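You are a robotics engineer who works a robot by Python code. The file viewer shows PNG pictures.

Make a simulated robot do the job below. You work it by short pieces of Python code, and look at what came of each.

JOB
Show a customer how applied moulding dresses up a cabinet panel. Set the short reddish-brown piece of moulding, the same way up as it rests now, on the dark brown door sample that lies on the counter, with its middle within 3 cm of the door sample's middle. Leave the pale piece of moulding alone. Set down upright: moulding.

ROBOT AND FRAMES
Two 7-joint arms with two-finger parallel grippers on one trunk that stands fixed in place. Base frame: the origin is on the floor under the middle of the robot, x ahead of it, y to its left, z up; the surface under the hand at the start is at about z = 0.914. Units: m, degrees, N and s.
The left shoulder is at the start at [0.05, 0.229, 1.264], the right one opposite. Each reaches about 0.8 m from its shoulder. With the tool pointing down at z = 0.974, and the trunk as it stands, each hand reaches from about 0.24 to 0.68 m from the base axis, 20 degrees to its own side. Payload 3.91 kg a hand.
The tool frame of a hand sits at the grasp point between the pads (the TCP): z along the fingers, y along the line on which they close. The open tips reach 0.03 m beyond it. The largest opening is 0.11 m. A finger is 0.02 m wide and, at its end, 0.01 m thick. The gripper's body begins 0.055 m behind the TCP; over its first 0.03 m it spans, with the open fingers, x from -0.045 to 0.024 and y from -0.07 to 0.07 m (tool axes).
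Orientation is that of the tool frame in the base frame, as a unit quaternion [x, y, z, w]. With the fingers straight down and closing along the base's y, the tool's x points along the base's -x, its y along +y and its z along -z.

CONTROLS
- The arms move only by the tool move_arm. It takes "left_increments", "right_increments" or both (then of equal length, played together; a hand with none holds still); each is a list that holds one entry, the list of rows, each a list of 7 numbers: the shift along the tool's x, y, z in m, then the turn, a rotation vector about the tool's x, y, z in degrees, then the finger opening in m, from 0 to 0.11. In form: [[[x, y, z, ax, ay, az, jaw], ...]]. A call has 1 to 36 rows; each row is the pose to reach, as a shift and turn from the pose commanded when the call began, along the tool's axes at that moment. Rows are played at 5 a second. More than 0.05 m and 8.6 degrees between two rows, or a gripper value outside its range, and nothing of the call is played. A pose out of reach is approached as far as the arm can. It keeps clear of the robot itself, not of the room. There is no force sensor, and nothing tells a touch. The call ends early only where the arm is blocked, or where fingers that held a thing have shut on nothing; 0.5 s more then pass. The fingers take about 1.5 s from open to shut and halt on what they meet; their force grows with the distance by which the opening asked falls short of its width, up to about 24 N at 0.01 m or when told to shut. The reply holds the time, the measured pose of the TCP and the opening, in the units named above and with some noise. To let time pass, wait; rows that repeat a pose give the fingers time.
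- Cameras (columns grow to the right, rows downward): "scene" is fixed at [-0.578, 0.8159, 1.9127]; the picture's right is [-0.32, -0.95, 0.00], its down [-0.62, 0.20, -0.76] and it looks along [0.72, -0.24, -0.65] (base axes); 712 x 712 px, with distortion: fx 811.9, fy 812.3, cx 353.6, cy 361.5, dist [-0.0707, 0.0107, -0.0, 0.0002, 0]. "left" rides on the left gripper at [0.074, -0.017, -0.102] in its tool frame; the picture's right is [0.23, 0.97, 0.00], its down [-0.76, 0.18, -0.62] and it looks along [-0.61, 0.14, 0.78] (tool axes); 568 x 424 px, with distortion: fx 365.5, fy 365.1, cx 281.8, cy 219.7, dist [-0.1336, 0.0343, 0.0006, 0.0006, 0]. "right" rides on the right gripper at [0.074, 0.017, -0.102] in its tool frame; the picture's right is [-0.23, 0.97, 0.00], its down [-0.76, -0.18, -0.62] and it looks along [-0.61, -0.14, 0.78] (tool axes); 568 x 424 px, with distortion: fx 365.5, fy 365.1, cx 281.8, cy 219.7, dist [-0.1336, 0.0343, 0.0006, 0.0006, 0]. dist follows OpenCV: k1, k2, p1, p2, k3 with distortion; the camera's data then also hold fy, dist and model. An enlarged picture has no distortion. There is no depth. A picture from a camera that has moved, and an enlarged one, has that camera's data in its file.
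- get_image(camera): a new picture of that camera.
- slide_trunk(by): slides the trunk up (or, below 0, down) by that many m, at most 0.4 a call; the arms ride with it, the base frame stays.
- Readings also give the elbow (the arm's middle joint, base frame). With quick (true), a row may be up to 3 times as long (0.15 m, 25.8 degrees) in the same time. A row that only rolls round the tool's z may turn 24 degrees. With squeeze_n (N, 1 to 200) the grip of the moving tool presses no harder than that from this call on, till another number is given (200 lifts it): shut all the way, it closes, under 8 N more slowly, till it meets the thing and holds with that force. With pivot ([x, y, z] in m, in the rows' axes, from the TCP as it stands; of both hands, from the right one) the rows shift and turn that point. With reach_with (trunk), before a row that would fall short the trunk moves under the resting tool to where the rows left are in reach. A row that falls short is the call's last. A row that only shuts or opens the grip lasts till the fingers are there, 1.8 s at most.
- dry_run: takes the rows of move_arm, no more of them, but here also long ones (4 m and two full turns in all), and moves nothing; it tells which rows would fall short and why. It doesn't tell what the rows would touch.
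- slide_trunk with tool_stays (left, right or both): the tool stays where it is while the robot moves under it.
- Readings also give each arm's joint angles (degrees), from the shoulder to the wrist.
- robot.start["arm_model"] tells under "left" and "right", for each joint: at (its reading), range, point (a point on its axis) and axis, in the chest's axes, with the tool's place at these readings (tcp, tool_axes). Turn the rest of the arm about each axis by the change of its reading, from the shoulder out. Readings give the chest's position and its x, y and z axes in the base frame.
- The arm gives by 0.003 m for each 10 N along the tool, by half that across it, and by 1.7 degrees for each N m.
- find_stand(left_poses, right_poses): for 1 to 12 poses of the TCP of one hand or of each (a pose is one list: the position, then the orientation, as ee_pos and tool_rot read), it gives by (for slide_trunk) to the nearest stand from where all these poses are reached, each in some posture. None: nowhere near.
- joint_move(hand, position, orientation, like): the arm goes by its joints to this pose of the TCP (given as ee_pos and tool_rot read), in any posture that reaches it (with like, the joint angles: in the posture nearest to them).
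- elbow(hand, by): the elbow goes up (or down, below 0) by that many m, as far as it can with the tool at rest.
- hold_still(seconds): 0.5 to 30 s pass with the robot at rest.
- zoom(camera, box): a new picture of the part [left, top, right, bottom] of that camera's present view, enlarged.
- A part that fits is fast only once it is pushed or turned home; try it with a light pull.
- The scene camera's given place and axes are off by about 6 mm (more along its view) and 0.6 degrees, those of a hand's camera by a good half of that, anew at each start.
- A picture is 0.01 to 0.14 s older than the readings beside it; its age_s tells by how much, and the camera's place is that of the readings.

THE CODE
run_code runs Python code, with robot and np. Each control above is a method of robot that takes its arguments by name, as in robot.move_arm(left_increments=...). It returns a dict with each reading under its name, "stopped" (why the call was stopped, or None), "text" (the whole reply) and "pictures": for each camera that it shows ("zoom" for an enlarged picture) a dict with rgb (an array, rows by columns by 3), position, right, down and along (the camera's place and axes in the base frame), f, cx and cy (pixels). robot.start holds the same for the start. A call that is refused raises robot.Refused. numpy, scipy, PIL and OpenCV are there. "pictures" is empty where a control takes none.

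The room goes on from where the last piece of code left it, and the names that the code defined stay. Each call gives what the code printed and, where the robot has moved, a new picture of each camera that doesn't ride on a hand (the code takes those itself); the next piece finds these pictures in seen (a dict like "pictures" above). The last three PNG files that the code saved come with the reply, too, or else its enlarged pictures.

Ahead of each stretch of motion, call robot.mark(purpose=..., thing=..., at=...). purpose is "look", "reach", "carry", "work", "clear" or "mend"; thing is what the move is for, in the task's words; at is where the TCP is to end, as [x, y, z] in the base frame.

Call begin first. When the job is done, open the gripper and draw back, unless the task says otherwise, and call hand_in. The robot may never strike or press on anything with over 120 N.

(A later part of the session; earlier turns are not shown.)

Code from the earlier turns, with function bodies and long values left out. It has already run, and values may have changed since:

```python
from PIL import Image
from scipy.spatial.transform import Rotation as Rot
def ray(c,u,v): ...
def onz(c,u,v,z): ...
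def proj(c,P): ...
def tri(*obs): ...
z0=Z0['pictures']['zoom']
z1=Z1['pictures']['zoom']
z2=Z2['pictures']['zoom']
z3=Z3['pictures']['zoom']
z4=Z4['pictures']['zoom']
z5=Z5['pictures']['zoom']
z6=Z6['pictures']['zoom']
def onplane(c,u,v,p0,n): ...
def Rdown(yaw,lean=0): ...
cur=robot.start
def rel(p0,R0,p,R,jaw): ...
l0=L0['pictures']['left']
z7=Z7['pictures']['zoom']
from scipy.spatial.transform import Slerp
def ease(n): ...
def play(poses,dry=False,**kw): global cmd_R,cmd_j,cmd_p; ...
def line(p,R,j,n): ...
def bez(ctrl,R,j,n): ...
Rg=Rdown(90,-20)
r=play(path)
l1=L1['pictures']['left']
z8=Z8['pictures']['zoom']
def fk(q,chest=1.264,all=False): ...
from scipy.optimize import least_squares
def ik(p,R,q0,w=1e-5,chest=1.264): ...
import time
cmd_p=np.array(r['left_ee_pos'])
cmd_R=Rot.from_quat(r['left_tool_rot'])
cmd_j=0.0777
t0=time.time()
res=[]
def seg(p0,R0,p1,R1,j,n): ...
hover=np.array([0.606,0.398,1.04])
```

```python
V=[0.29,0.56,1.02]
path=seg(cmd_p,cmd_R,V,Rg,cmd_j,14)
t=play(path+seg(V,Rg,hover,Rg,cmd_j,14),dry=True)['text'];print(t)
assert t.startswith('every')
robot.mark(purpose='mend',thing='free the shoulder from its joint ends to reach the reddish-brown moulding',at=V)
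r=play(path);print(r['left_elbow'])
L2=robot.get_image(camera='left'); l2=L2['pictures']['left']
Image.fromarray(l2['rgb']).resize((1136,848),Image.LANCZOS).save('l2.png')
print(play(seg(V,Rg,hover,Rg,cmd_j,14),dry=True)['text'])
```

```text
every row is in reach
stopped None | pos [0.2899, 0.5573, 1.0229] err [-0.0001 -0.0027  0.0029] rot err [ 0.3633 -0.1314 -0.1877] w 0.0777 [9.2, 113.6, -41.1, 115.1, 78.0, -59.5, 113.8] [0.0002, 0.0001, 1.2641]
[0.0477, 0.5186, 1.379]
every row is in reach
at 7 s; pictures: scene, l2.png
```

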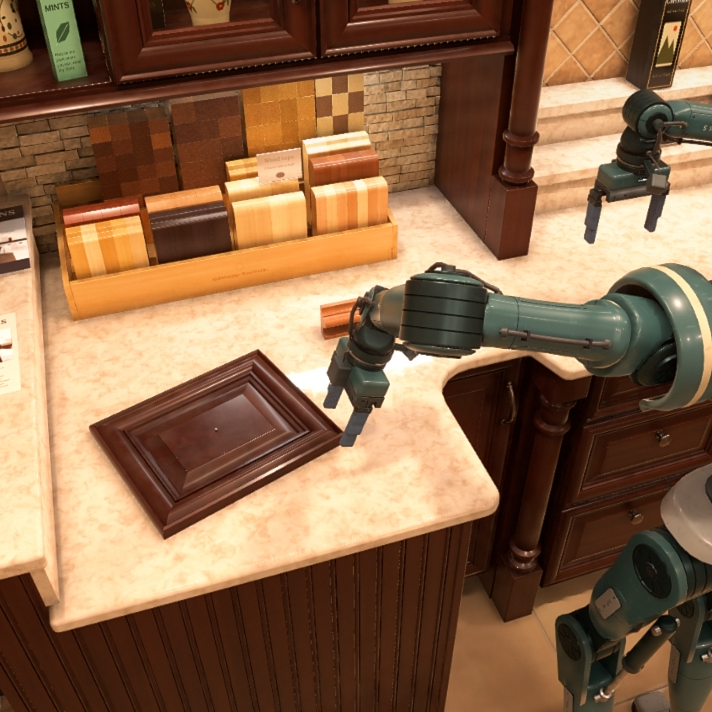

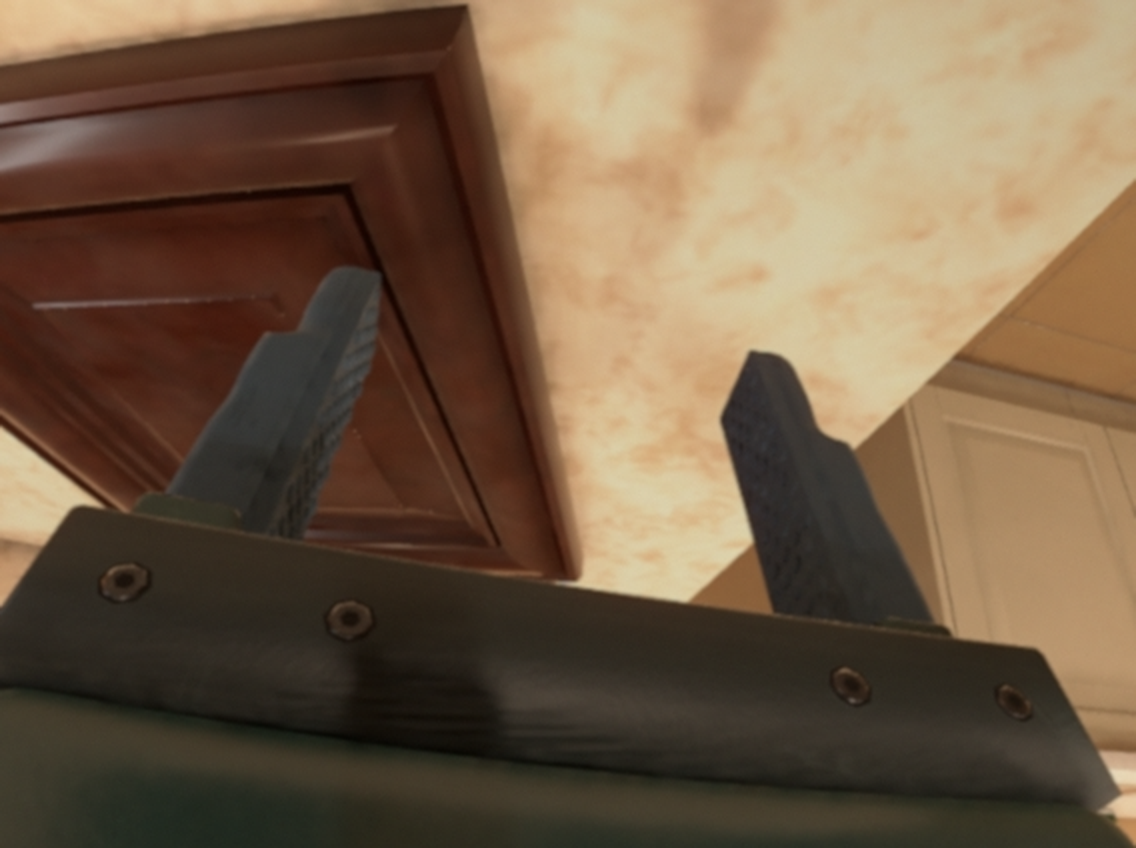

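```python
cmd_p=np.array(r['left_ee_pos']);cmd_R=Rot.from_quat(r['left_tool_rot'])
for n in (12,14,16,20):
    out=[]
    for d in ([0,0,0],[.003,0,0],[0,.005,0],[0,0,.005],[0,0,-.005],[0,-.005,0]):
        t=play(line(hover+np.array(d),Rg,cmd_j,n),dry=True)['text']; out.append('ok' if t.startswith('every') else '--')
    print(n,out)
for c in ([0.45,0.42,1.04],[0.4,0.40,1.02],[0.45,0.5,1.02],[0.45,0.45,1.06],[0.5,0.4,1.05]):
    out=[]
    for n in (13,14,16,18):
        t=play(bez([c,hover],Rg,cmd_j,n),dry=True)['text']; out.append('ok' if t.startswith('every') else '--')
    print(c,out)
h=lambda u,v:(u/2-.25,v/2-.25)
print('door bottom near-right',onz(l2,*h(467,5),.914),tri((l2,*h(467,5)),(l1,*h(1086,361))))
print('panel near right',tri((l2,*h(276,296)),(z3,286,171)))
print('panel near left',tri((l2,*h(406,510)),(z3,546,150)))
```

```text
12 ['ok', 'ok', 'ok', 'ok', 'ok', 'ok']
14 ['ok', 'ok', 'ok', 'ok', 'ok', 'ok']
16 ['ok', 'ok', 'ok', 'ok', 'ok', 'ok']
20 ['ok', 'ok', 'ok', 'ok', 'ok', 'ok']
[0.45, 0.42, 1.04] ['ok', 'ok', 'ok', 'ok']
[0.4, 0.4, 1.02] ['ok', 'ok', 'ok', 'ok']
[0.45, 0.5, 1.02] ['ok', 'ok', 'ok', 'ok']
[0.45, 0.45, 1.06] ['ok', 'ok', 'ok', 'ok']
[0.5, 0.4, 1.05] ['ok', 'ok', 'ok', 'ok']
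door bottom near-right [0.3262 0.5474 0.914 ] (array([0.3268, 0.5498, 0.9104]), [0.00048758589768847094, 0.00048758589768855144])
panel near right (array([0.373 , 0.6259, 0.9553]), [0.00450446532552938, 0.004504465325529238])
panel near left (array([0.3297, 0.7792, 0.946 ]), [0.002845914279616398, 0.0028459142796163532])
at 7 s; pictures: scene
```

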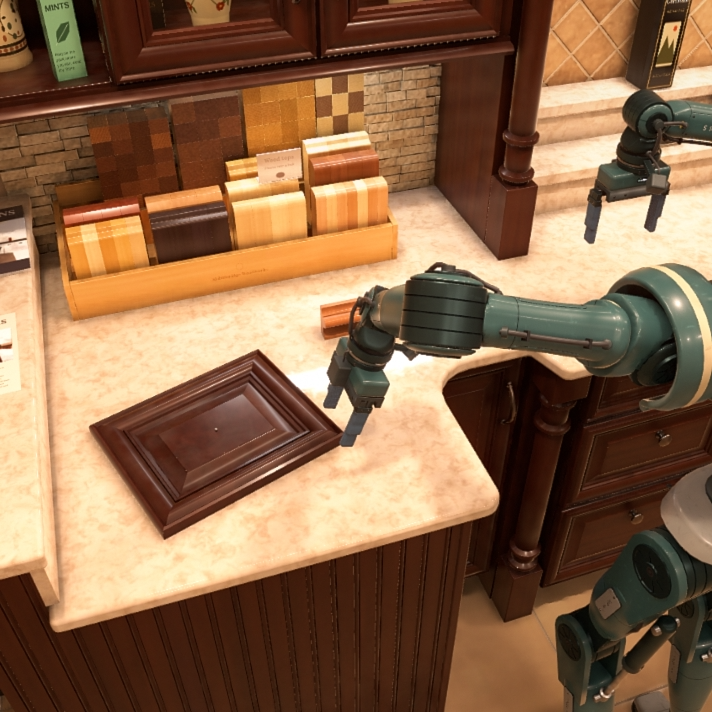

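```python
path=bez([[0.45,0.45,1.06],hover],Rg,cmd_j,16)
t=play(path+seg(hover,Rg,[0.606,0.428,0.958],Rg,cmd_j,6),dry=True)['text'];print(t)
assert t.startswith('every')
robot.mark(purpose='reach',thing='reddish-brown piece of moulding',at=[0.606,0.428,0.958])
r=play(path);print(r['left_elbow'])
L3=robot.get_image(camera='left'); l3=L3['pictures']['left']
Image.fromarray(l3['rgb']).resize((1136,848),Image.LANCZOS).save('l3.png')
Z9=robot.zoom(camera='scene',box=[280,210,440,370]); z9=Z9['pictures']['zoom'];Image.fromarray(z9['rgb']).save('z9.png')
```

```text
every row is in reach
stopped None | pos [0.6055, 0.4, 1.0372] err [-0.0005  0.002  -0.0028] rot err [0.0441 0.479  0.0845] w 0.0777 [69.3, 30.0, -49.3, 49.4, 36.5, -102.8, 96.3] [0.0002, -0.0001, 1.2643]
[0.3129, 0.3698, 1.18]
at 11 s; pictures: scene, l3.png, z9.png
```

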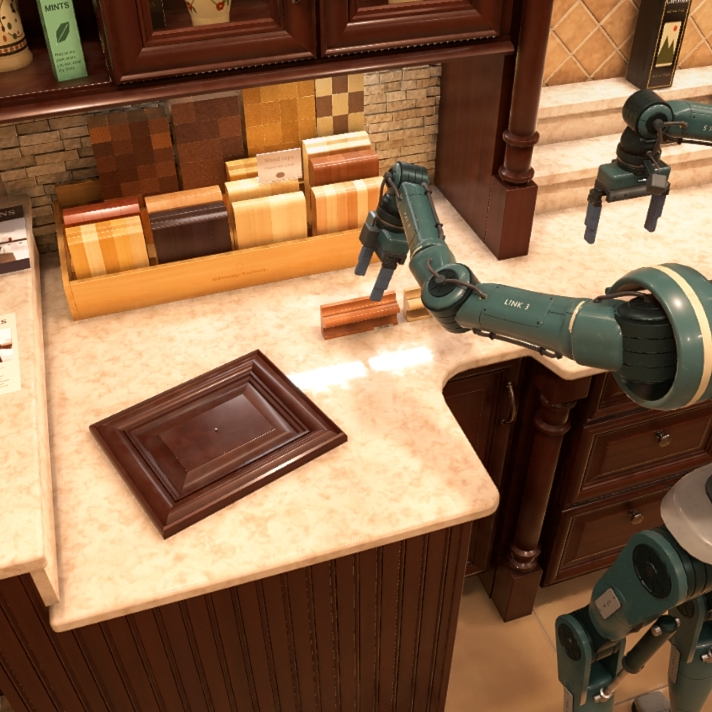

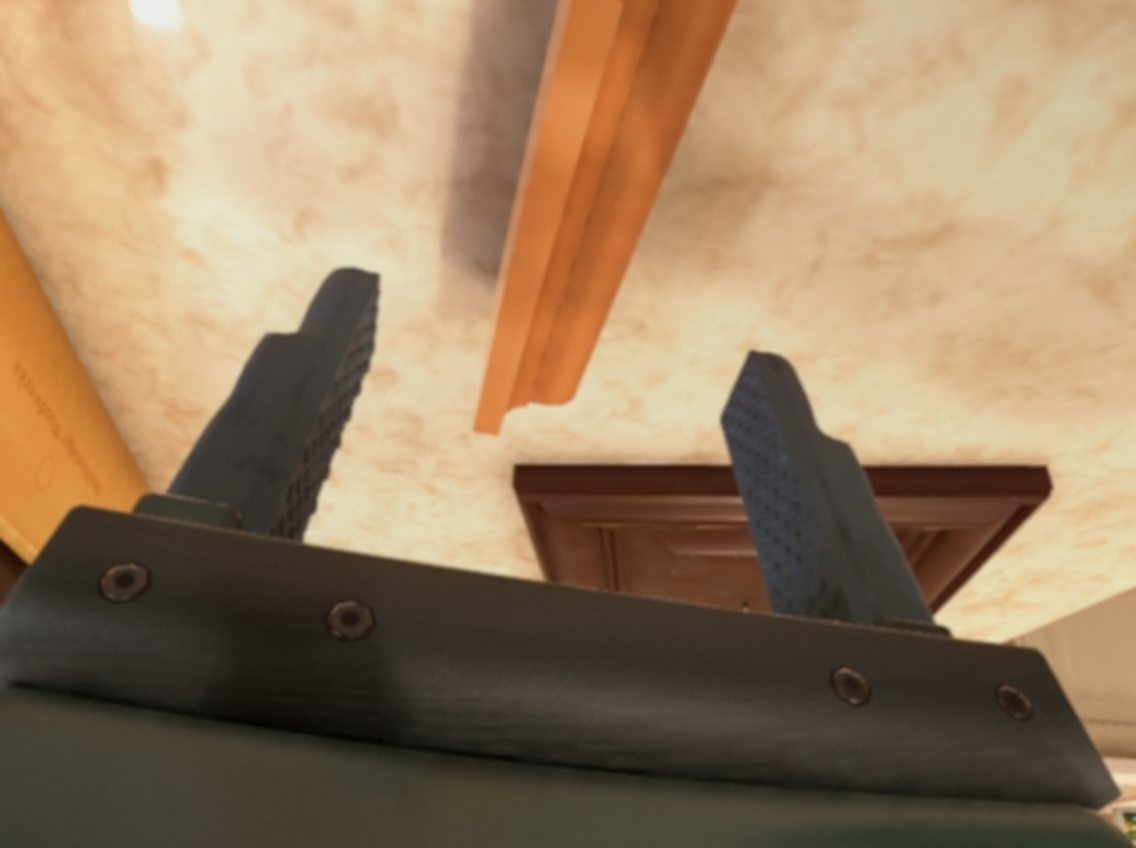

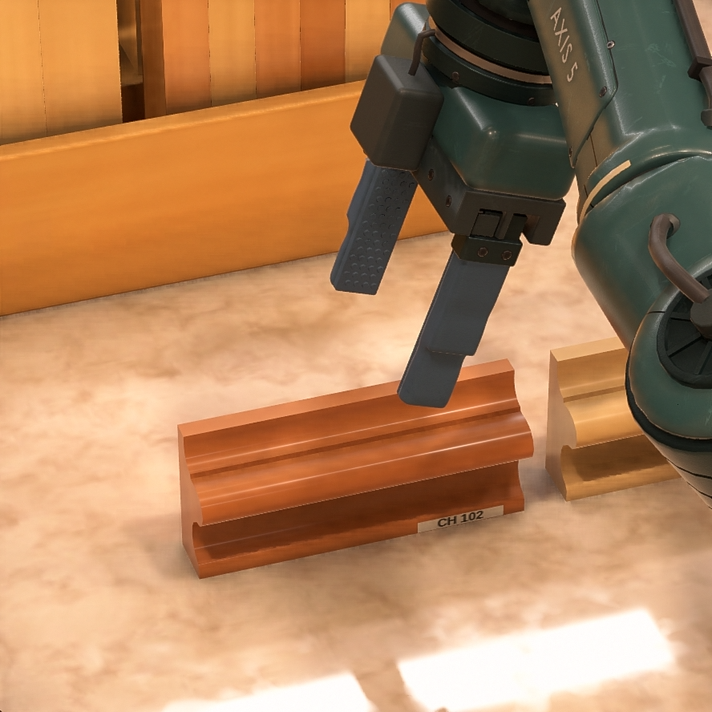

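```python
def pose_of(rr,hand='left'): return np.array(rr[hand+'_ee_pos']),Rot.from_quat(rr[hand+'_tool_rot'])
def corr(c,x):
    M=np.array([c['right'],c['down'],c['along']]).T
    M2=M@Rot.from_rotvec(x[3:]).as_matrix()
    d=dict(c);d['position']=c['position']+M@x[:3];d['right'],d['down'],d['along']=M2.T
    return d
S,Lc='s','l'
obs={
'A':[(S,z2,236,182),(Lc,l1,*h(480,387)),(Lc,l3,*h(474,431))],
'B':[(S,z2,251,214),(Lc,l1,*h(503,387)),(Lc,l3,*h(499,435))],
'fl':[(S,z2,294,595),(Lc,z4,492,207)],
'fr':[(S,z0,497,379),(Lc,z4,146,151)],
'bl':[(S,z2,248,503)],
'dnr':[(S,z1,680,330),(Lc,l1,*h(1086,361)),(Lc,l2,*h(467,5)),(Lc,l3,*h(1046,465))],
'dfr':[(Lc,l1,*h(562,442)),(Lc,l3,*h(515,464))],
'dnl':[(S,z1,218,580)],
'pt':[(S,z5,355,351),(Lc,z6,282,222),(Lc,l3,*h(746,602))],
'pb':[(S,z5,359,386),(Lc,z6,259,196)],
'pnr':[(S,z1,499,298),(Lc,z3,286,171),(Lc,l2,*h(276,296))],
'pfr':[(S,z1,420,212),(Lc,l2,*h(34,306))],
'pnl':[(S,z1,277,408),(Lc,z3,546,150),(Lc,l2,*h(406,510))],
'pfl':[(S,z1,205,316)],
}
print(L3.keys())
p1=np.array([0.5863,0.3908,1.0759]);R1=Rot.from_quat([-0.618,0.772,0.106,0.109])
p3,R3=pose_of(r)
known=[(S,z9,354,293,p3+R3.apply([0,-.0389,.03])),(S,z8,415,241,p1+R1.apply([0,-.0389,.03])),
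 (S,z7,599.5,229,pose_of(cur,'right')[0]+pose_of(cur,'right')[1].apply([0,-.055,.03])),
 (S,z7,116,453,pose_of(cur)[0]+pose_of(cur)[1].apply([0,-.055,.03])),
 (Lc,l3,*h(736,385),p3+R3.apply([0,.0389,.03]))]
def bundle():
    names=list(obs)
    x0=np.r_[np.zeros(12),0.914,0.933,np.concatenate([onz(obs[n][0][1],*obs[n][0][2:],0.93) for n in names])]
    def ang(k,c,u,v,P,x):
        o,d=ray(corr(c,x[:6] if k==S else x[6:12]),u,v);e=(P-o);e/=np.linalg.norm(e)
        return np.cross(d,e)/(0.0006 if k==S else 0.003)
    def f(x):
        P=dict(zip(names,x[14:].reshape(-1,3)))
        out=[x[:3]/[.006,.006,.01],x[3:6]/.0105,x[6:9]/.0035,x[9:12]/.006,[(x[12]-.914)/.002]]
        for n in names:
            for o in obs[n]: out.append(ang(*o,P[n],x))
        for o in known: out.append(ang(*o,x)/2.5)
        out.append([(P[n][2]-x[12])/.0003 for n in ('fl','fr','bl','dnr','dfr','dnl')])
        out.append([(P[n][2]-x[13])/.0003 for n in ('pb','pnr','pfr','pnl','pfl')])
        out.append((P['A']-P['bl'])[:2]/.0007);out.append((P['pt']-P['pb'])[:2]/.0003)
        return np.concatenate(out)
    s=least_squares(f,x0,x_scale=0.01,loss='soft_l1')
    print('cost',s.cost,'scene',s.x[:3],np.degrees(s.x[3:6]),'left',s.x[6:9],np.degrees(s.x[9:12]),'z',s.x[12:14])
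    P=dict(zip(names,s.x[14:].reshape(-1,3)))
    for n in names: print(n,P[n],[round(float(np.linalg.norm(ang(*o,P[n],s.x))),1) for o in obs[n]])
    print([round(float(np.linalg.norm(ang(*o,s.x))),1) for o in known])
    return s.x,P
X,P=bundle()
l3c=corr(l3,X[6:12])
for p in [(474,431),(499,435),(571,0),(623,0)]: print(onz(l3c,*h(*p),P['A'][2]))
print('bulge',onz(l3c,*h(575,397),.954),onz(l3c,*h(738,0),.954))
```

```text
dict_keys(['stopped', 'text', 'taken', 'pictures'])
cost 9.235751756007208 scene [-0.0031  0.0067  0.0119] [-0.2352 -0.374   0.1843] left [ 0.0004 -0.0024 -0.0077] [0.449  0.0208 0.143 ] z [0.913  0.9272]
A [0.6217 0.4981 0.9781] [0.1, 0.5, 0.3]
B [0.613  0.498  0.9779] [0.1, 0.6, 0.4]
fl [0.5963 0.498  0.913 ] [0.3, 0.5]
fr [0.5969 0.3478 0.913 ] [0.3, 0.4]
bl [0.6216 0.4982 0.913 ] [0.4]
dnr [0.3277 0.5392 0.913 ] [0.3, 0.3, 0.2, 0.4]
dfr [0.5929 0.6284 0.913 ] [0.3, 0.3]
dnl [0.2213 0.861  0.913 ] [0.0]
pt [0.4075 0.7443 0.9313] [0.6, 0.6, 2.5]
pb [0.4074 0.7443 0.9271] [0.5, 0.3]
pnr [0.3819 0.6488 0.9272] [0.2, 0.8, 0.3]
pfr [0.4818 0.6807 0.9271] [0.3, 0.2]
pnl [0.3314 0.8057 0.9272] [0.4, 0.3, 0.3]
pfl [0.4277 0.8378 0.9272] [0.0]
[2.9, 1.3, 0.9, 1.1, 2.0]
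[0.6216 0.4985 0.9781]
[0.613  0.4983 0.9781]
[0.622  0.3494 0.9781]
[0.613  0.3471 0.9781]
bulge [0.587  0.5016 0.954 ] [0.5873 0.3517 0.954 ]
at 11 s; pictures: none, as the robot has not moved
```

```python
def tool_from_cam(c):
    Mc=np.array([c['right'],c['down'],c['along']]).T
    M0=np.array([l0['right'],l0['down'],l0['along']]).T
    pa,Ra=pose_of(cur)
    R=Rot.from_matrix(Mc@M0.T)*Ra
    return c['position']-R.apply(Ra.inv().apply(l0['position']-pa)),R
pt_,Rt_=tool_from_cam(robot.get_image(camera='left')['pictures']['left'])
print(pt_,(Rt_*Rg.inv()).as_rotvec(degrees=True))
cmd_p,cmd_R=pt_,Rt_
G=np.array([0.6047,0.423,0.958])
path=line(G,Rg,0.062,8)
t=play(path,dry=True)['text'];print(t);assert t.startswith('every')
r=play(path)
e=np.array(r['left_ee_pos'])-G
if r['stopped'] is None and abs(e[0])<0.002 and np.linalg.norm(e)<0.004:
    r=play([(G,Rg,0.0)],squeeze_n=20)
L4=robot.get_image(camera='left'); l4=L4['pictures']['left']
Image.fromarray(l4['rgb']).resize((1136,848),Image.LANCZOS).save('l4.png')
Z10=robot.zoom(camera='scene',box=[280,210,440,370]); z10=Z10['pictures']['zoom'];Image.fromarray(z10['rgb']).save('z10.png')
```

```text
[0.6078 0.396  1.0379] [0.1488 0.3806 0.3874]
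every row is in reach
stopped None | pos [0.603, 0.4268, 0.9593] err [-0.0017  0.0038  0.0013] rot err [-0.2233 -0.136   0.3049] w 0.063 [63.0, 29.8, -48.5, 42.9, 35.0, -91.3, 94.6] [0.0002, 0.0, 1.2643]
at 13 s; pictures: scene, l4.png, z10.png
```

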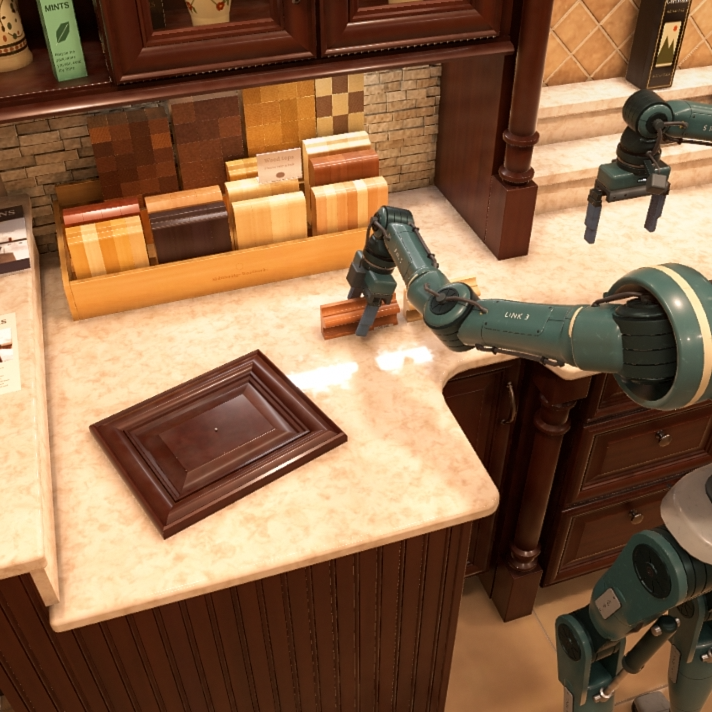

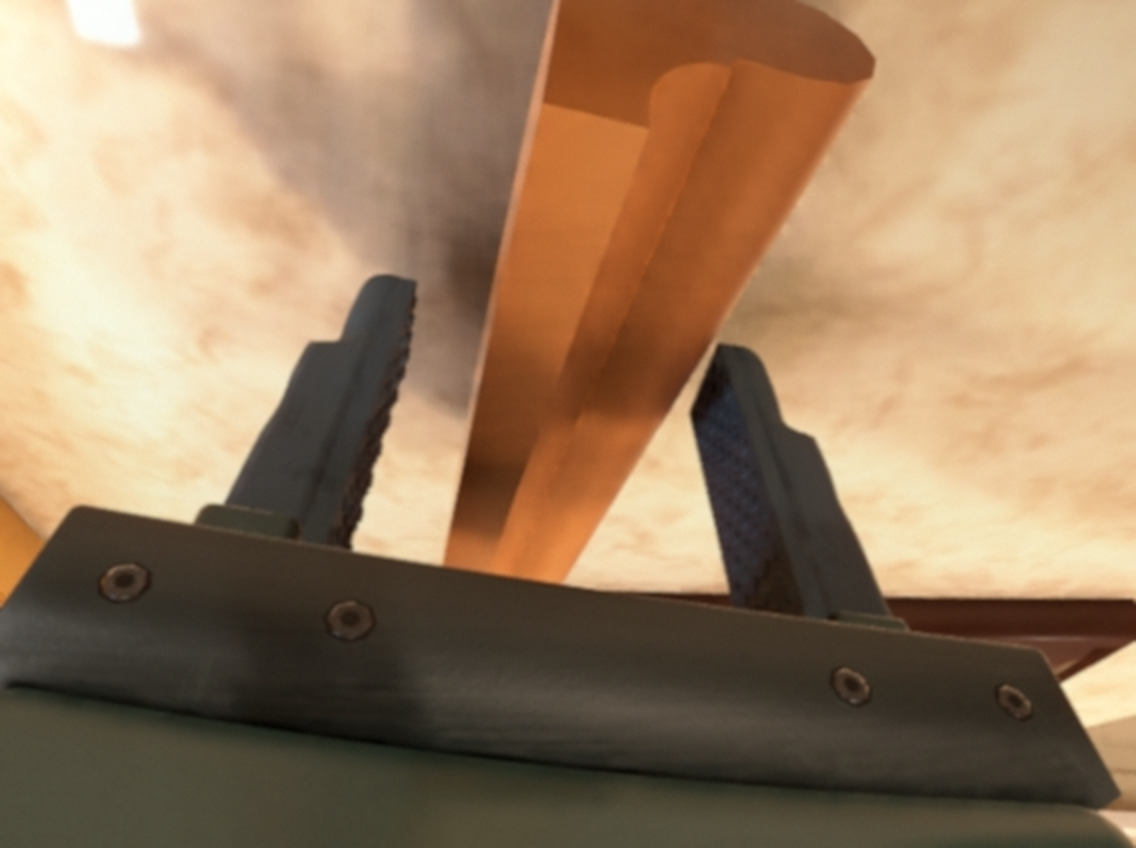

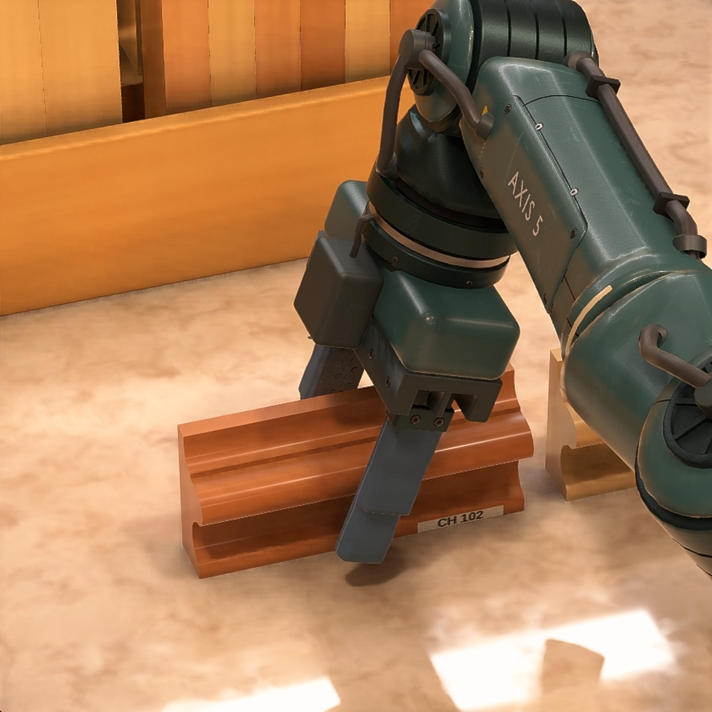

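```python
print(L4['text'],L4['taken'])
pm,Rm=pose_of(r)
print('expected cam',pm+Rm.apply([0.074,-0.017,-0.102]))
for i in range(4):
    c=robot.get_image(camera='left')['pictures']['left'];print(c['position'],c['along'])
for c,(pp,RR) in ((l0,pose_of(cur)),(l1,(p1,R1)),(l3,(p3,R3)),(l4,(pm,Rm))):
    print(RR.inv().apply(c['position']-pp), RR.inv().apply(c['along']), RR.inv().apply(c['right']))
for c in (l4,corr(l4,X[6:12])):
    for p in [(544,102),(648,128),(444,565),(492,572)]: print(p,onz(c,*h(*p),P['A'][2]))
    print('bulge',onz(c,*h(872,76),.954),onz(c,*h(565,582),.954))
    print('tips',[2*proj(c,pm+Rm.apply([x,y,.03]))[0] for x,y in ((.01,-.0315),(.01,.0315),(-.01,.0315))])
d=robot.dry_run(left_increments=[[[0,0,0,0,0,0,0.06]]]);print(d.keys(),d.get('left_ee_pos'))
```

```text
taken 
expected cam [0.6204 0.3227 1.0303]
[0.6213 0.3219 1.0285] [-0.1425  0.8359 -0.5301]
[0.6213 0.3219 1.0285] [-0.1425  0.8359 -0.5301]
[0.6213 0.3219 1.0285] [-0.1425  0.8359 -0.5301]
[0.6213 0.3219 1.0285] [-0.1425  0.8359 -0.5301]
[ 0.0718 -0.0179 -0.1016] [-0.6072  0.14    0.782 ] [0.2248 0.9744 0.0001]
[ 0.075  -0.0183 -0.101 ] [-0.6062  0.1437  0.7822] [ 0.2302  0.9732 -0.0003]
[ 0.0754 -0.0205 -0.1036] [-0.6079  0.1435  0.781 ] [0.2302 0.9731 0.0003]
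[ 0.0754 -0.0179 -0.1006] [-0.6081  0.1393  0.7816] [0.2247 0.9744 0.0011]
(544, 102) [0.6198 0.3545 0.9781]
(648, 128) [0.6115 0.3546 0.9781]
(444, 565) [0.6196 0.4522 0.9781]
(492, 572) [0.6105 0.4518 0.9781]
bulge [0.5859 0.3567 0.954 ] [0.5848 0.5125 0.954 ]
tips [array([420.3809, 264.0817]), array([727.1084, 327.8395]), array([695.2037, 404.5145])]
(544, 102) [0.6209 0.3475 0.9781]
(648, 128) [0.6123 0.3475 0.9781]
(444, 565) [0.6209 0.4464 0.9781]
(492, 572) [0.6116 0.4461 0.9781]
bulge [0.5862 0.3492 0.954 ] [0.586  0.5055 0.954 ]
tips [array([425.1433, 290.8985]), array([716.8965, 349.7546]), array([687.2556, 421.9562])]
dict_keys(['stopped', 'text', 'every row is in reach', 'pictures']) None
at 13 s; pictures: scene
```

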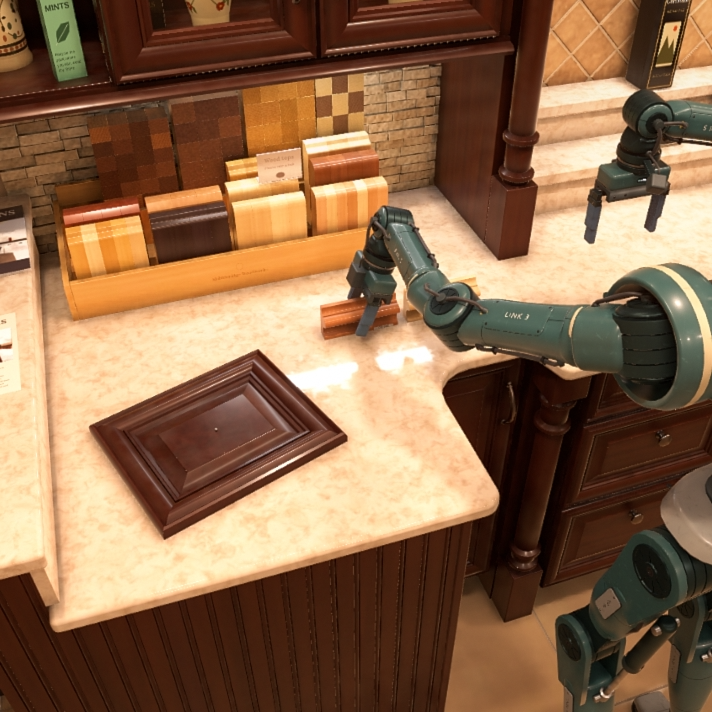

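```python
cmd_p,cmd_R=pose_of(r)
G,RG_=cmd_p.copy(),cmd_R
r=play([(G,RG_,0.0)],squeeze_n=20)
rg=r
L5=robot.get_image(camera='left'); l5=L5['pictures']['left']
Image.fromarray(l5['rgb']).resize((1136,848),Image.LANCZOS).save('l5.png')
Z11=robot.zoom(camera='scene',box=[280,210,440,370]); z11=Z11['pictures']['zoom'];Image.fromarray(z11['rgb']).save('z11.png')
ax=(P['pnl']-P['pnr'])+(P['pfl']-P['pfr'])+2*(P['dnl']-P['dnr']);yaw=np.degrees(np.arctan2(ax[1],ax[0]));print(yaw)
print('centre',(P['dnl']+P['dfr'])/2,np.mean([P[k] for k in ('pnr','pnl','pfr','pfl')],0),P['pb'])
```

```text
stopped None | pos [0.603, 0.4267, 0.9593] err [ 0.     -0.0001  0.    ] rot err [0. 0. 0.] w 0.0349 [63.0, 29.8, -48.5, 42.9, 35.0, -91.3, 94.6] [0.0002, 0.0, 1.2643]
108.33357414058464
centre [0.4071 0.7447 0.913 ] [0.4057 0.7432 0.9272] [0.4074 0.7443 0.9271]
at 14 s; pictures: scene, l5.png, z11.png
```

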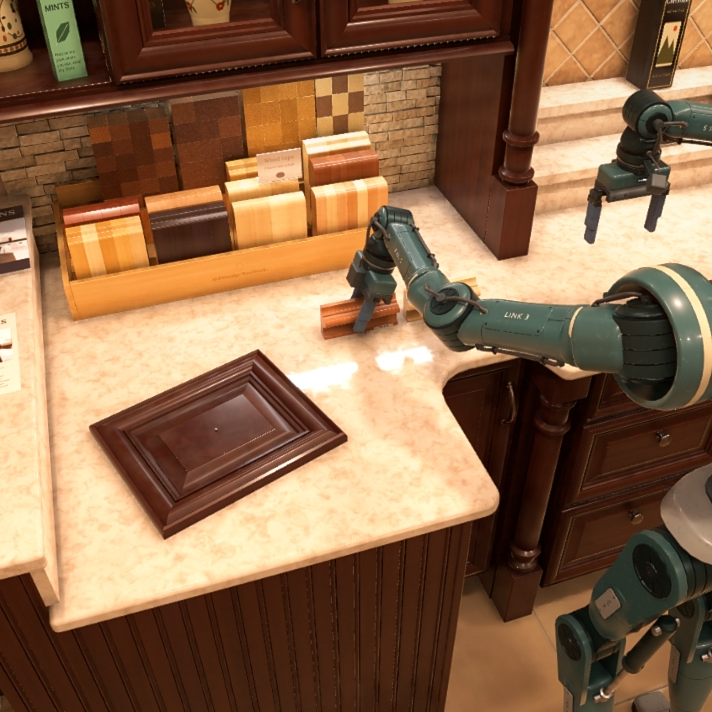

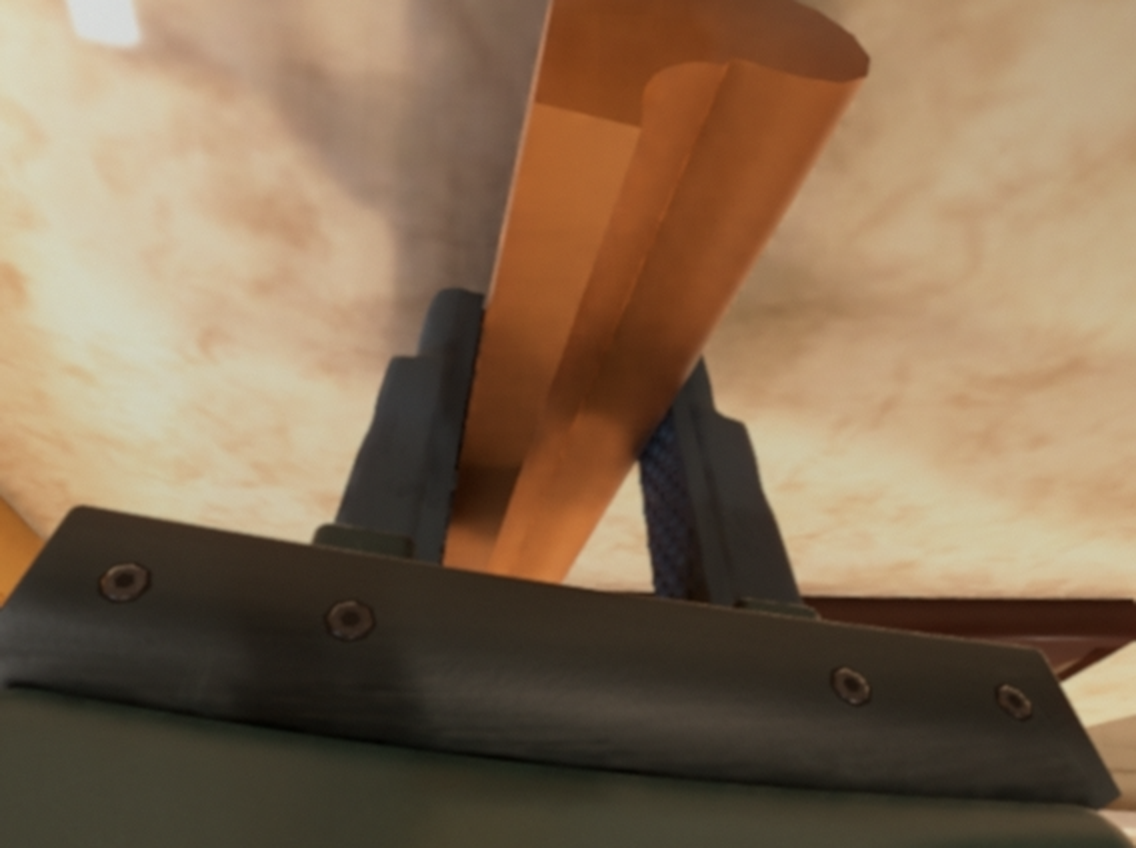

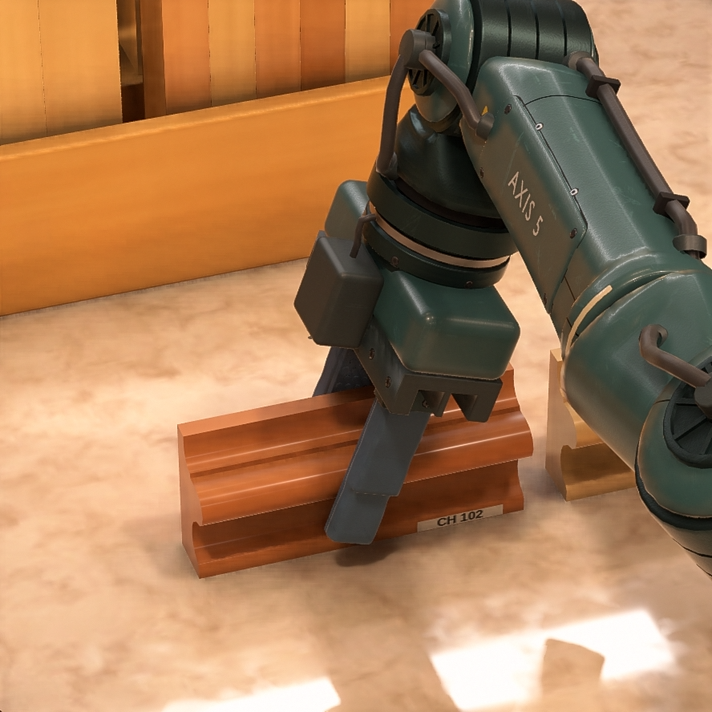

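```python
dy=yaw-90.3
Rp=Rot.from_euler('z',dy,degrees=True)*RG_
a_=np.array([np.cos(np.radians(yaw)),np.sin(np.radians(yaw)),0]);n_=np.array([a_[1],-a_[0],0])
F=P['pb']-0.0232*n_+0.0037*a_;F[2]=G[2]+(X[13]-X[12]);print(F)
H=F+[0,0,0.022]
path=bez([G+[0,0.003,0.11],H+[0,0,0.08],H],Rp,0.0,20)
t=play(path+seg(H,Rp,F-[0,0,.004],Rp,0,4),dry=True)['text'];print(t);assert t.startswith('every')
robot.mark(purpose='carry',thing='reddish-brown piece of moulding',at=[float(v) for v in F])
r=play(path)
L6=robot.get_image(camera='left'); l6=L6['pictures']['left']
Image.fromarray(l6['rgb']).resize((1136,848),Image.LANCZOS).save('l6.png')
Z12=robot.zoom(camera='scene',box=[140,340,300,500]); z12=Z12['pictures']['zoom'];Image.fromarray(z12['rgb']).save('z12.png')
Z13=robot.zoom(camera='left',box=[140,0,380,180]); z13=Z13['pictures']['zoom'];Image.fromarray(z13['rgb']).resize((z13['rgb'].shape[1]*2,z13['rgb'].shape[0]*2),Image.LANCZOS).save('z13.png')
```

```text
[0.3843 0.7406 0.9734]
every row is in reach
stopped None | pos [0.3866, 0.7435, 0.9942] err [ 0.0023  0.0029 -0.0012] rot err [ 0.2351 -0.0128 -0.6969] w 0.0349 [48.5, 67.4, -37.4, 43.1, 50.7, -83.5, 78.3] [0.0004, 0.0002, 1.2642]
at 18 s; pictures: scene, l6.png, z12.png, z13.png
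```

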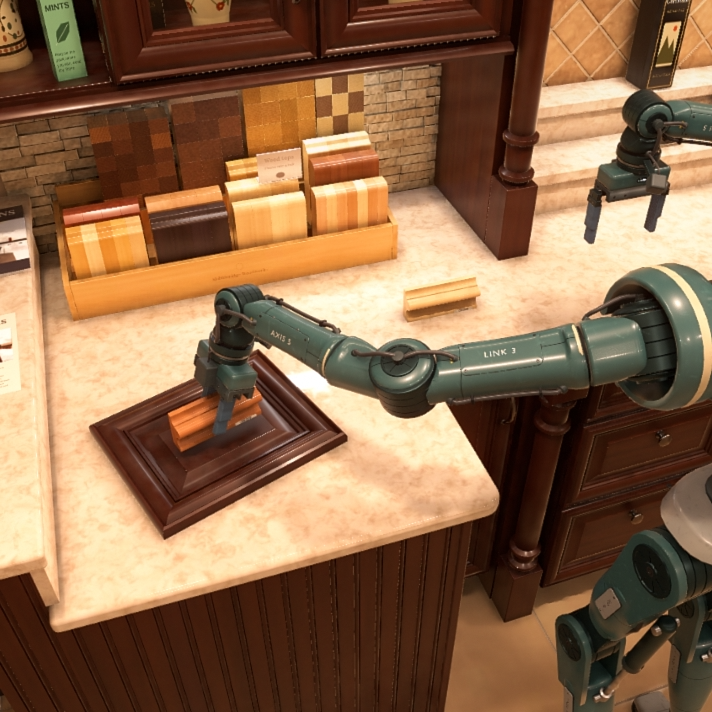

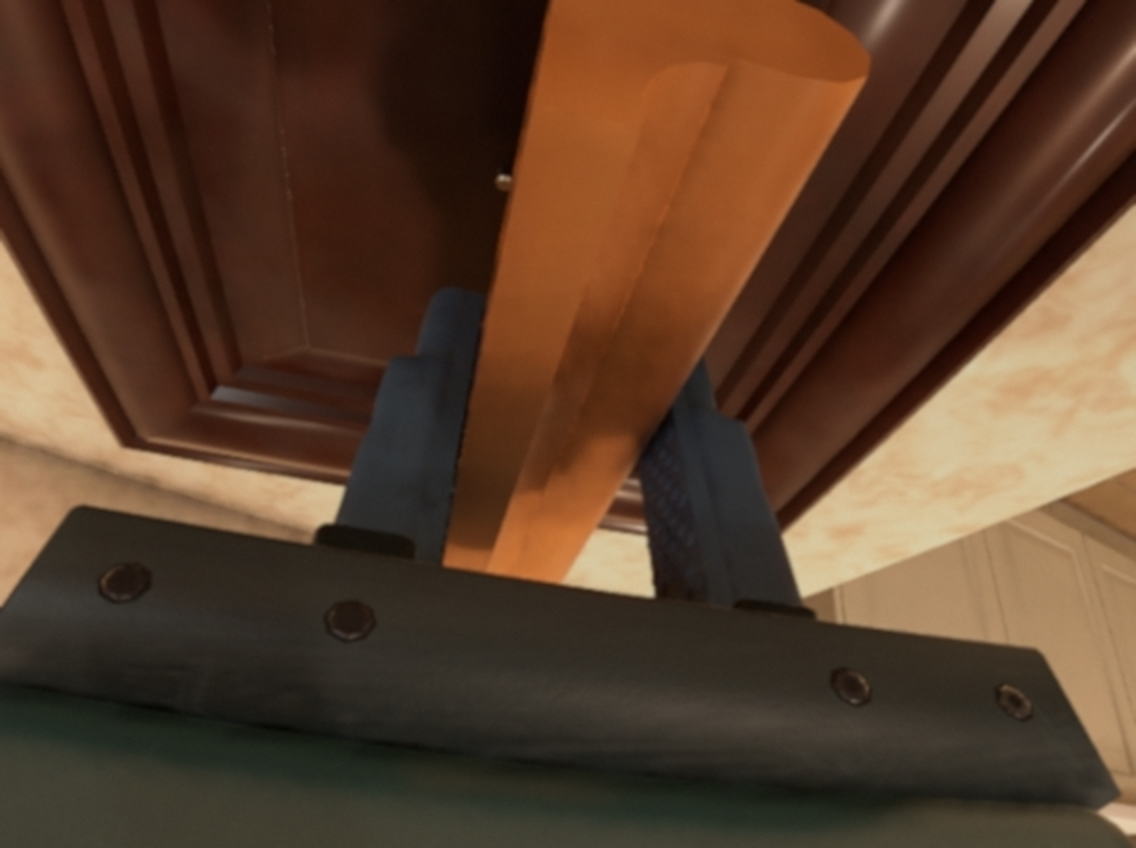

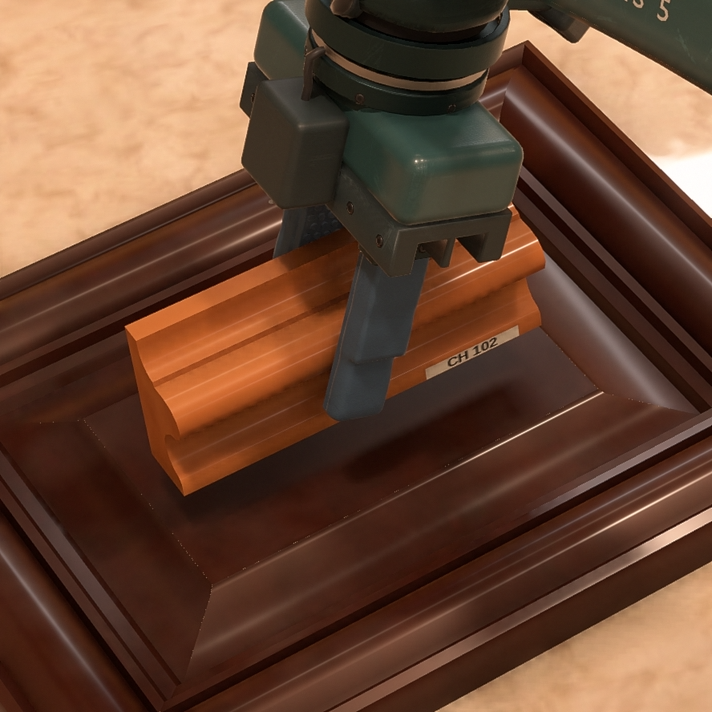

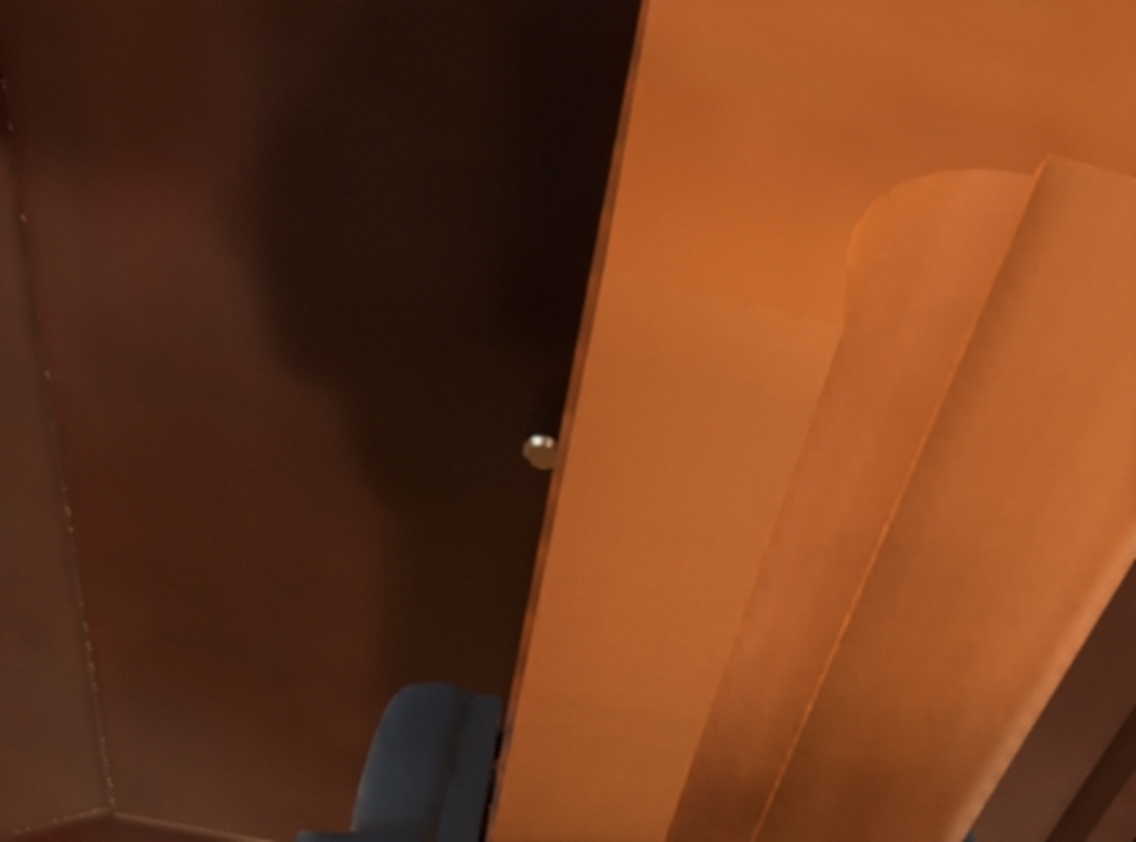

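```python
obs['pt']=obs['pt'][:2]+[(Lc,z13,*h(541,452))]
obs['pfl']=obs['pfl']+[(Lc,z13,*h(112,808))]
X,P=bundle()
z12c=corr(z12,X[:6])
pl=P['pb']-(0.0017+0.0255)*n_
c1=onplane(z12c,185,495,pl,n_);c2=onplane(z12c,541,325,pl,n_)
for c in (c1,c2): print(c,(c-P['pb'])@a_,c[2]-X[13])
ph,Rh=pose_of(r)
for k in ('fl','fr','A'):
    q=ph+Rh.apply(RG_.inv().apply(P[k]-G));print(k,q,(q-P['pb'])@a_,(q-P['pb'])@n_,q[2]-X[13],proj(z12c,q))
for k in ('pnr','pnl','pfr','pfl'): print(k,(P[k]-P['pb'])@a_,(P[k]-P['pb'])@n_)
print((Rh*RG_.inv()).apply([0,0,1]),(Rh*RG_.inv()).as_rotvec(degrees=True))
```

```text
cost 8.160620837140309 scene [-0.0025  0.0051  0.0107] [-0.3095 -0.4008  0.2393] left [ 0.0004 -0.0017 -0.0072] [0.5728 0.0895 0.139 ] z [0.913  0.9272]
A [0.6213 0.4984 0.978 ] [0.1, 0.6, 0.3]
B [0.6126 0.4983 0.9779] [0.2, 0.6, 0.4]
fl [0.5957 0.4984 0.913 ] [0.2, 0.3]
fr [0.596  0.3483 0.913 ] [0.2, 0.3]
bl [0.6212 0.4985 0.913 ] [0.4]
dnr [0.3273 0.5395 0.913 ] [0.4, 0.2, 0.4, 0.7]
dfr [0.5924 0.628  0.913 ] [0.3, 0.3]
dnl [0.2214 0.8616 0.913 ] [0.0]
pt [0.4068 0.7447 0.9325] [0.1, 0.1, 0.3]
pb [0.4068 0.7448 0.9272] [0.2, 0.3]
pnr [0.3816 0.6492 0.9272] [0.1, 0.7, 0.4]
pfr [0.4814 0.6811 0.9272] [0.0, 0.0]
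pnl [0.3311 0.8062 0.9272] [0.7, 0.4, 0.7]
pfl [0.4302 0.8386 0.9271] [1.9, 0.6]
[2.6, 1.3, 0.8, 1.4, 1.2]
[0.3569 0.8089 0.9494] 0.07653191474394605 0.022246410163040964
[0.4042 0.666  0.9465] -0.07391656613962583 0.019313939160501614
fl [0.3583 0.8098 0.9482] 0.0769995529816506 -0.025540338684332704 0.0210255766688755 [[182.219  495.1452]]
fr [0.4034 0.6666 0.9476] -0.07308427594374195 -0.027797955065341457 0.02045527442484507 [[539.7531 324.6315]]
A [0.3827 0.8172 1.0132] 0.07630507953608644 -3.8077907765671756e-05 0.08609294062398642 [[123.4605 326.3345]]
pnr -0.08282276347247915 -0.053972888120694
pnl 0.08208595260276347 -0.052511088250628925
pfr -0.08395006232613682 0.05083115050978944
pfl 0.08165899081028667 0.0517551443363532
[-0.0002 -0.0041  1.    ] [ 0.2311 -0.0497 17.3366]
at 18 s; pictures: none, as the robot has not moved
```

```python
cmd_p,cmd_R=pose_of(r)
F=cmd_p-0.0035*n_-0.0018*a_-[0,0,0.0215]
Rp=Rot.from_euler('z',18.1,degrees=True)*RG_
path=bez([F+[0,0,0.012],F],Rp,0.0,7)
t=play(path,dry=True)['text'];print(t);assert t.startswith('every')
robot.mark(purpose='carry',thing='reddish-brown piece of moulding',at=[float(v) for v in F])
r=play(path)
L7=robot.get_image(camera='left'); l7=L7['pictures']['left']
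Image.fromarray(l7['rgb']).resize((1136,848),Image.LANCZOS).save('l7.png')
Z14=robot.zoom(camera='scene',box=[140,340,300,500]); z14=Z14['pictures']['zoom'];Image.fromarray(z14['rgb']).save('z14.png')
ph,Rh=pose_of(r)
for k in ('fl','fr','A'):
    q=ph+Rh.apply(RG_.inv().apply(P[k]-G));print(k,q,(q-P['pb'])@a_,(q-P['pb'])@n_,q[2]-X[13],proj(z12c,q))
```

```text
every row is in reach
stopped None | pos [0.3848, 0.7388, 0.9732] err [ 0.001  -0.0019  0.0005] rot err [-0.1813  0.1408  0.3533] w 0.0349 [45.9, 66.5, -37.0, 42.5, 51.5, -81.8, 79.8] [0.0002, 0.0, 1.2643]
fl [0.3551 0.8042 0.9268] 0.0726925353918779 -0.030347343793762475 -0.00037427919985721925 [[207.5555 537.7091]]
fr [0.4029 0.6619 0.9271] -0.07740748574112005 -0.029679649584748505 -3.424744150559711e-05 [[556.3187 360.7464]]
A [0.3795 0.8125 0.9917] 0.07289091718083225 -0.004526188516784553 0.06457060539452408 [[147.3104 372.2937]]
at 20 s; pictures: scene, l7.png, z14.png
```

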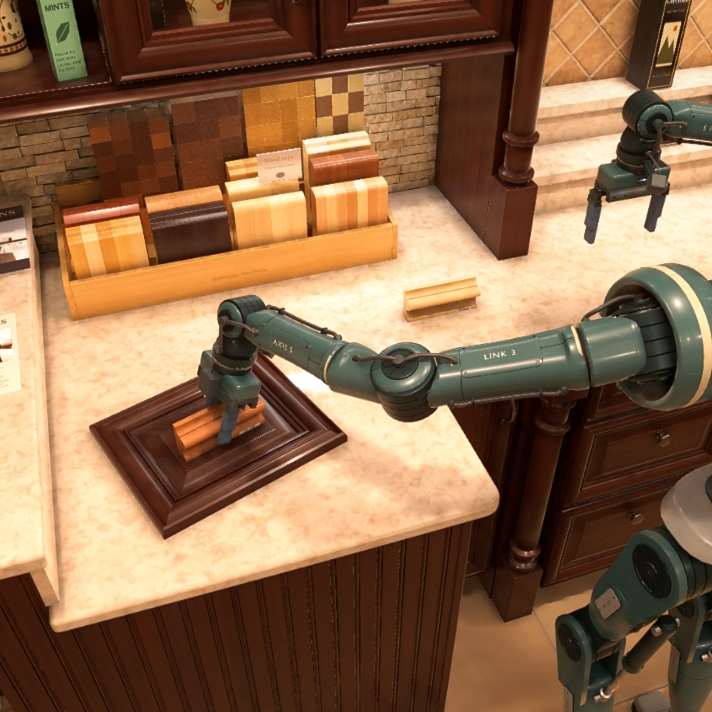

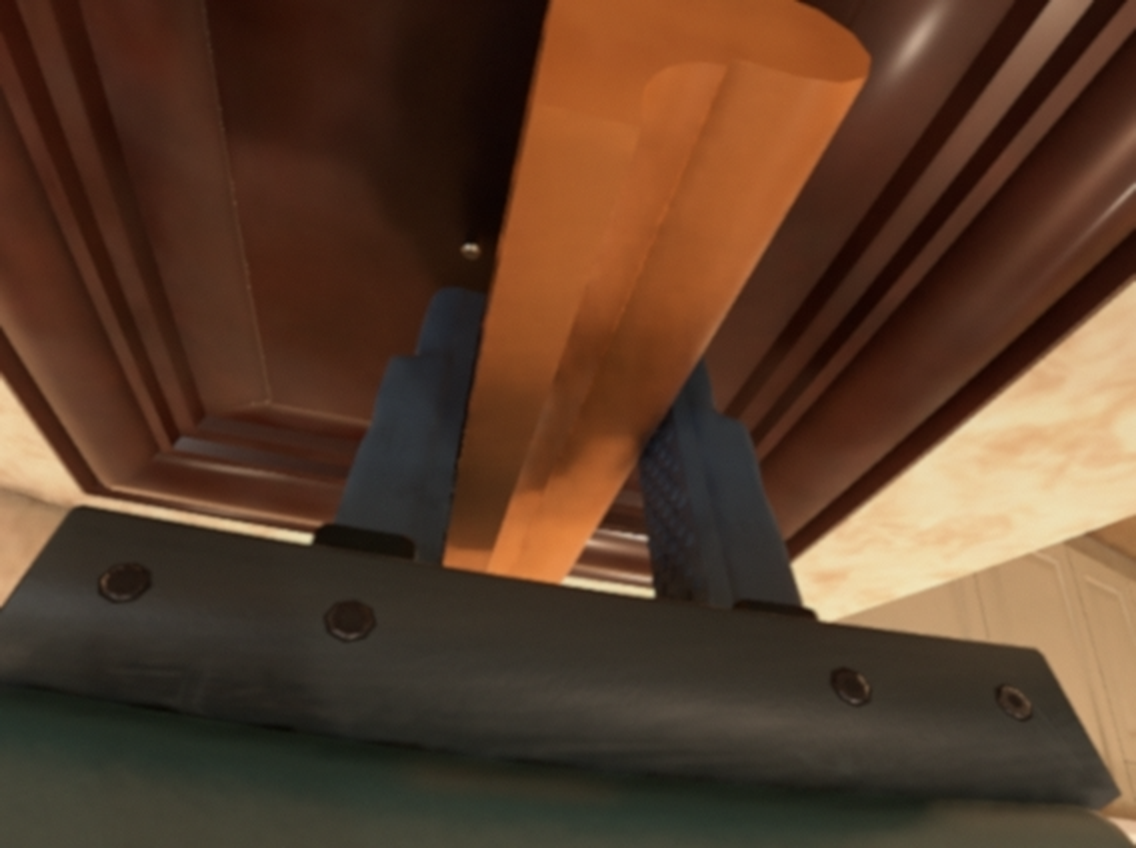

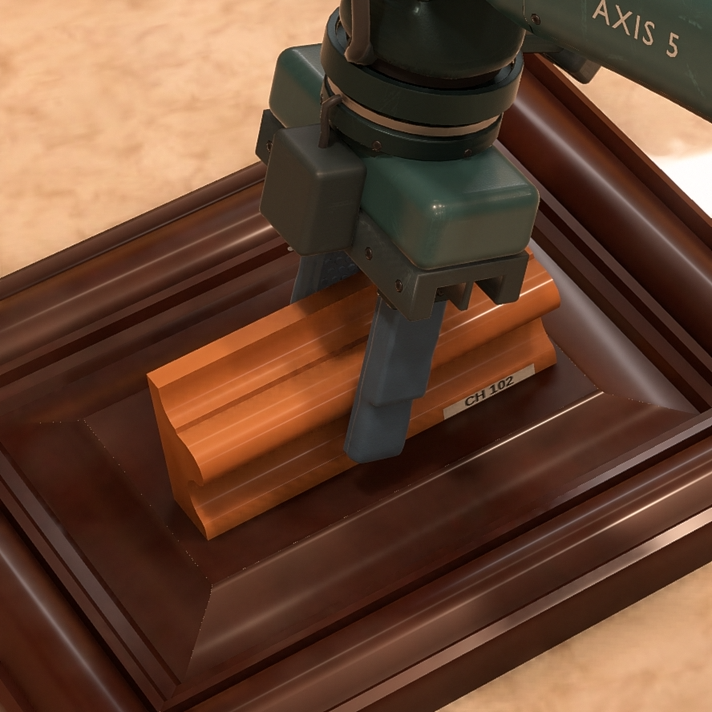

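```python
ims=[]
for b in ([170,440,205,475],[245,405,280,440]):
    z=robot.zoom(camera='scene',box=b)['pictures']['zoom'];ims.append((255*(z['rgb']/255.)**0.6).astype(np.uint8))
Image.fromarray(np.hstack(ims)).save('c.png')
zz=robot.zoom(camera='left',box=[205,95,275,147])['pictures']['zoom'];Image.fromarray((255*(zz['rgb']/255.)**0.6).astype(np.uint8)).save('c2.png')
z14c=corr(z14,X[:6])
pl=P['pb']-(0.0052+0.0255)*n_
for p in ((208,540),(556,362)):
    c=onplane(z14c,*p,pl,n_);print(c,(c-P['pb'])@a_,c[2]-X[13])
```

```text
[0.3547 0.8042 0.926 ] 0.0728193530673093 -0.001200668480044076
[0.4018 0.6623 0.9277] -0.0767032020603575 0.000540761848611071
at 20 s; pictures: c.png, c2.png
```

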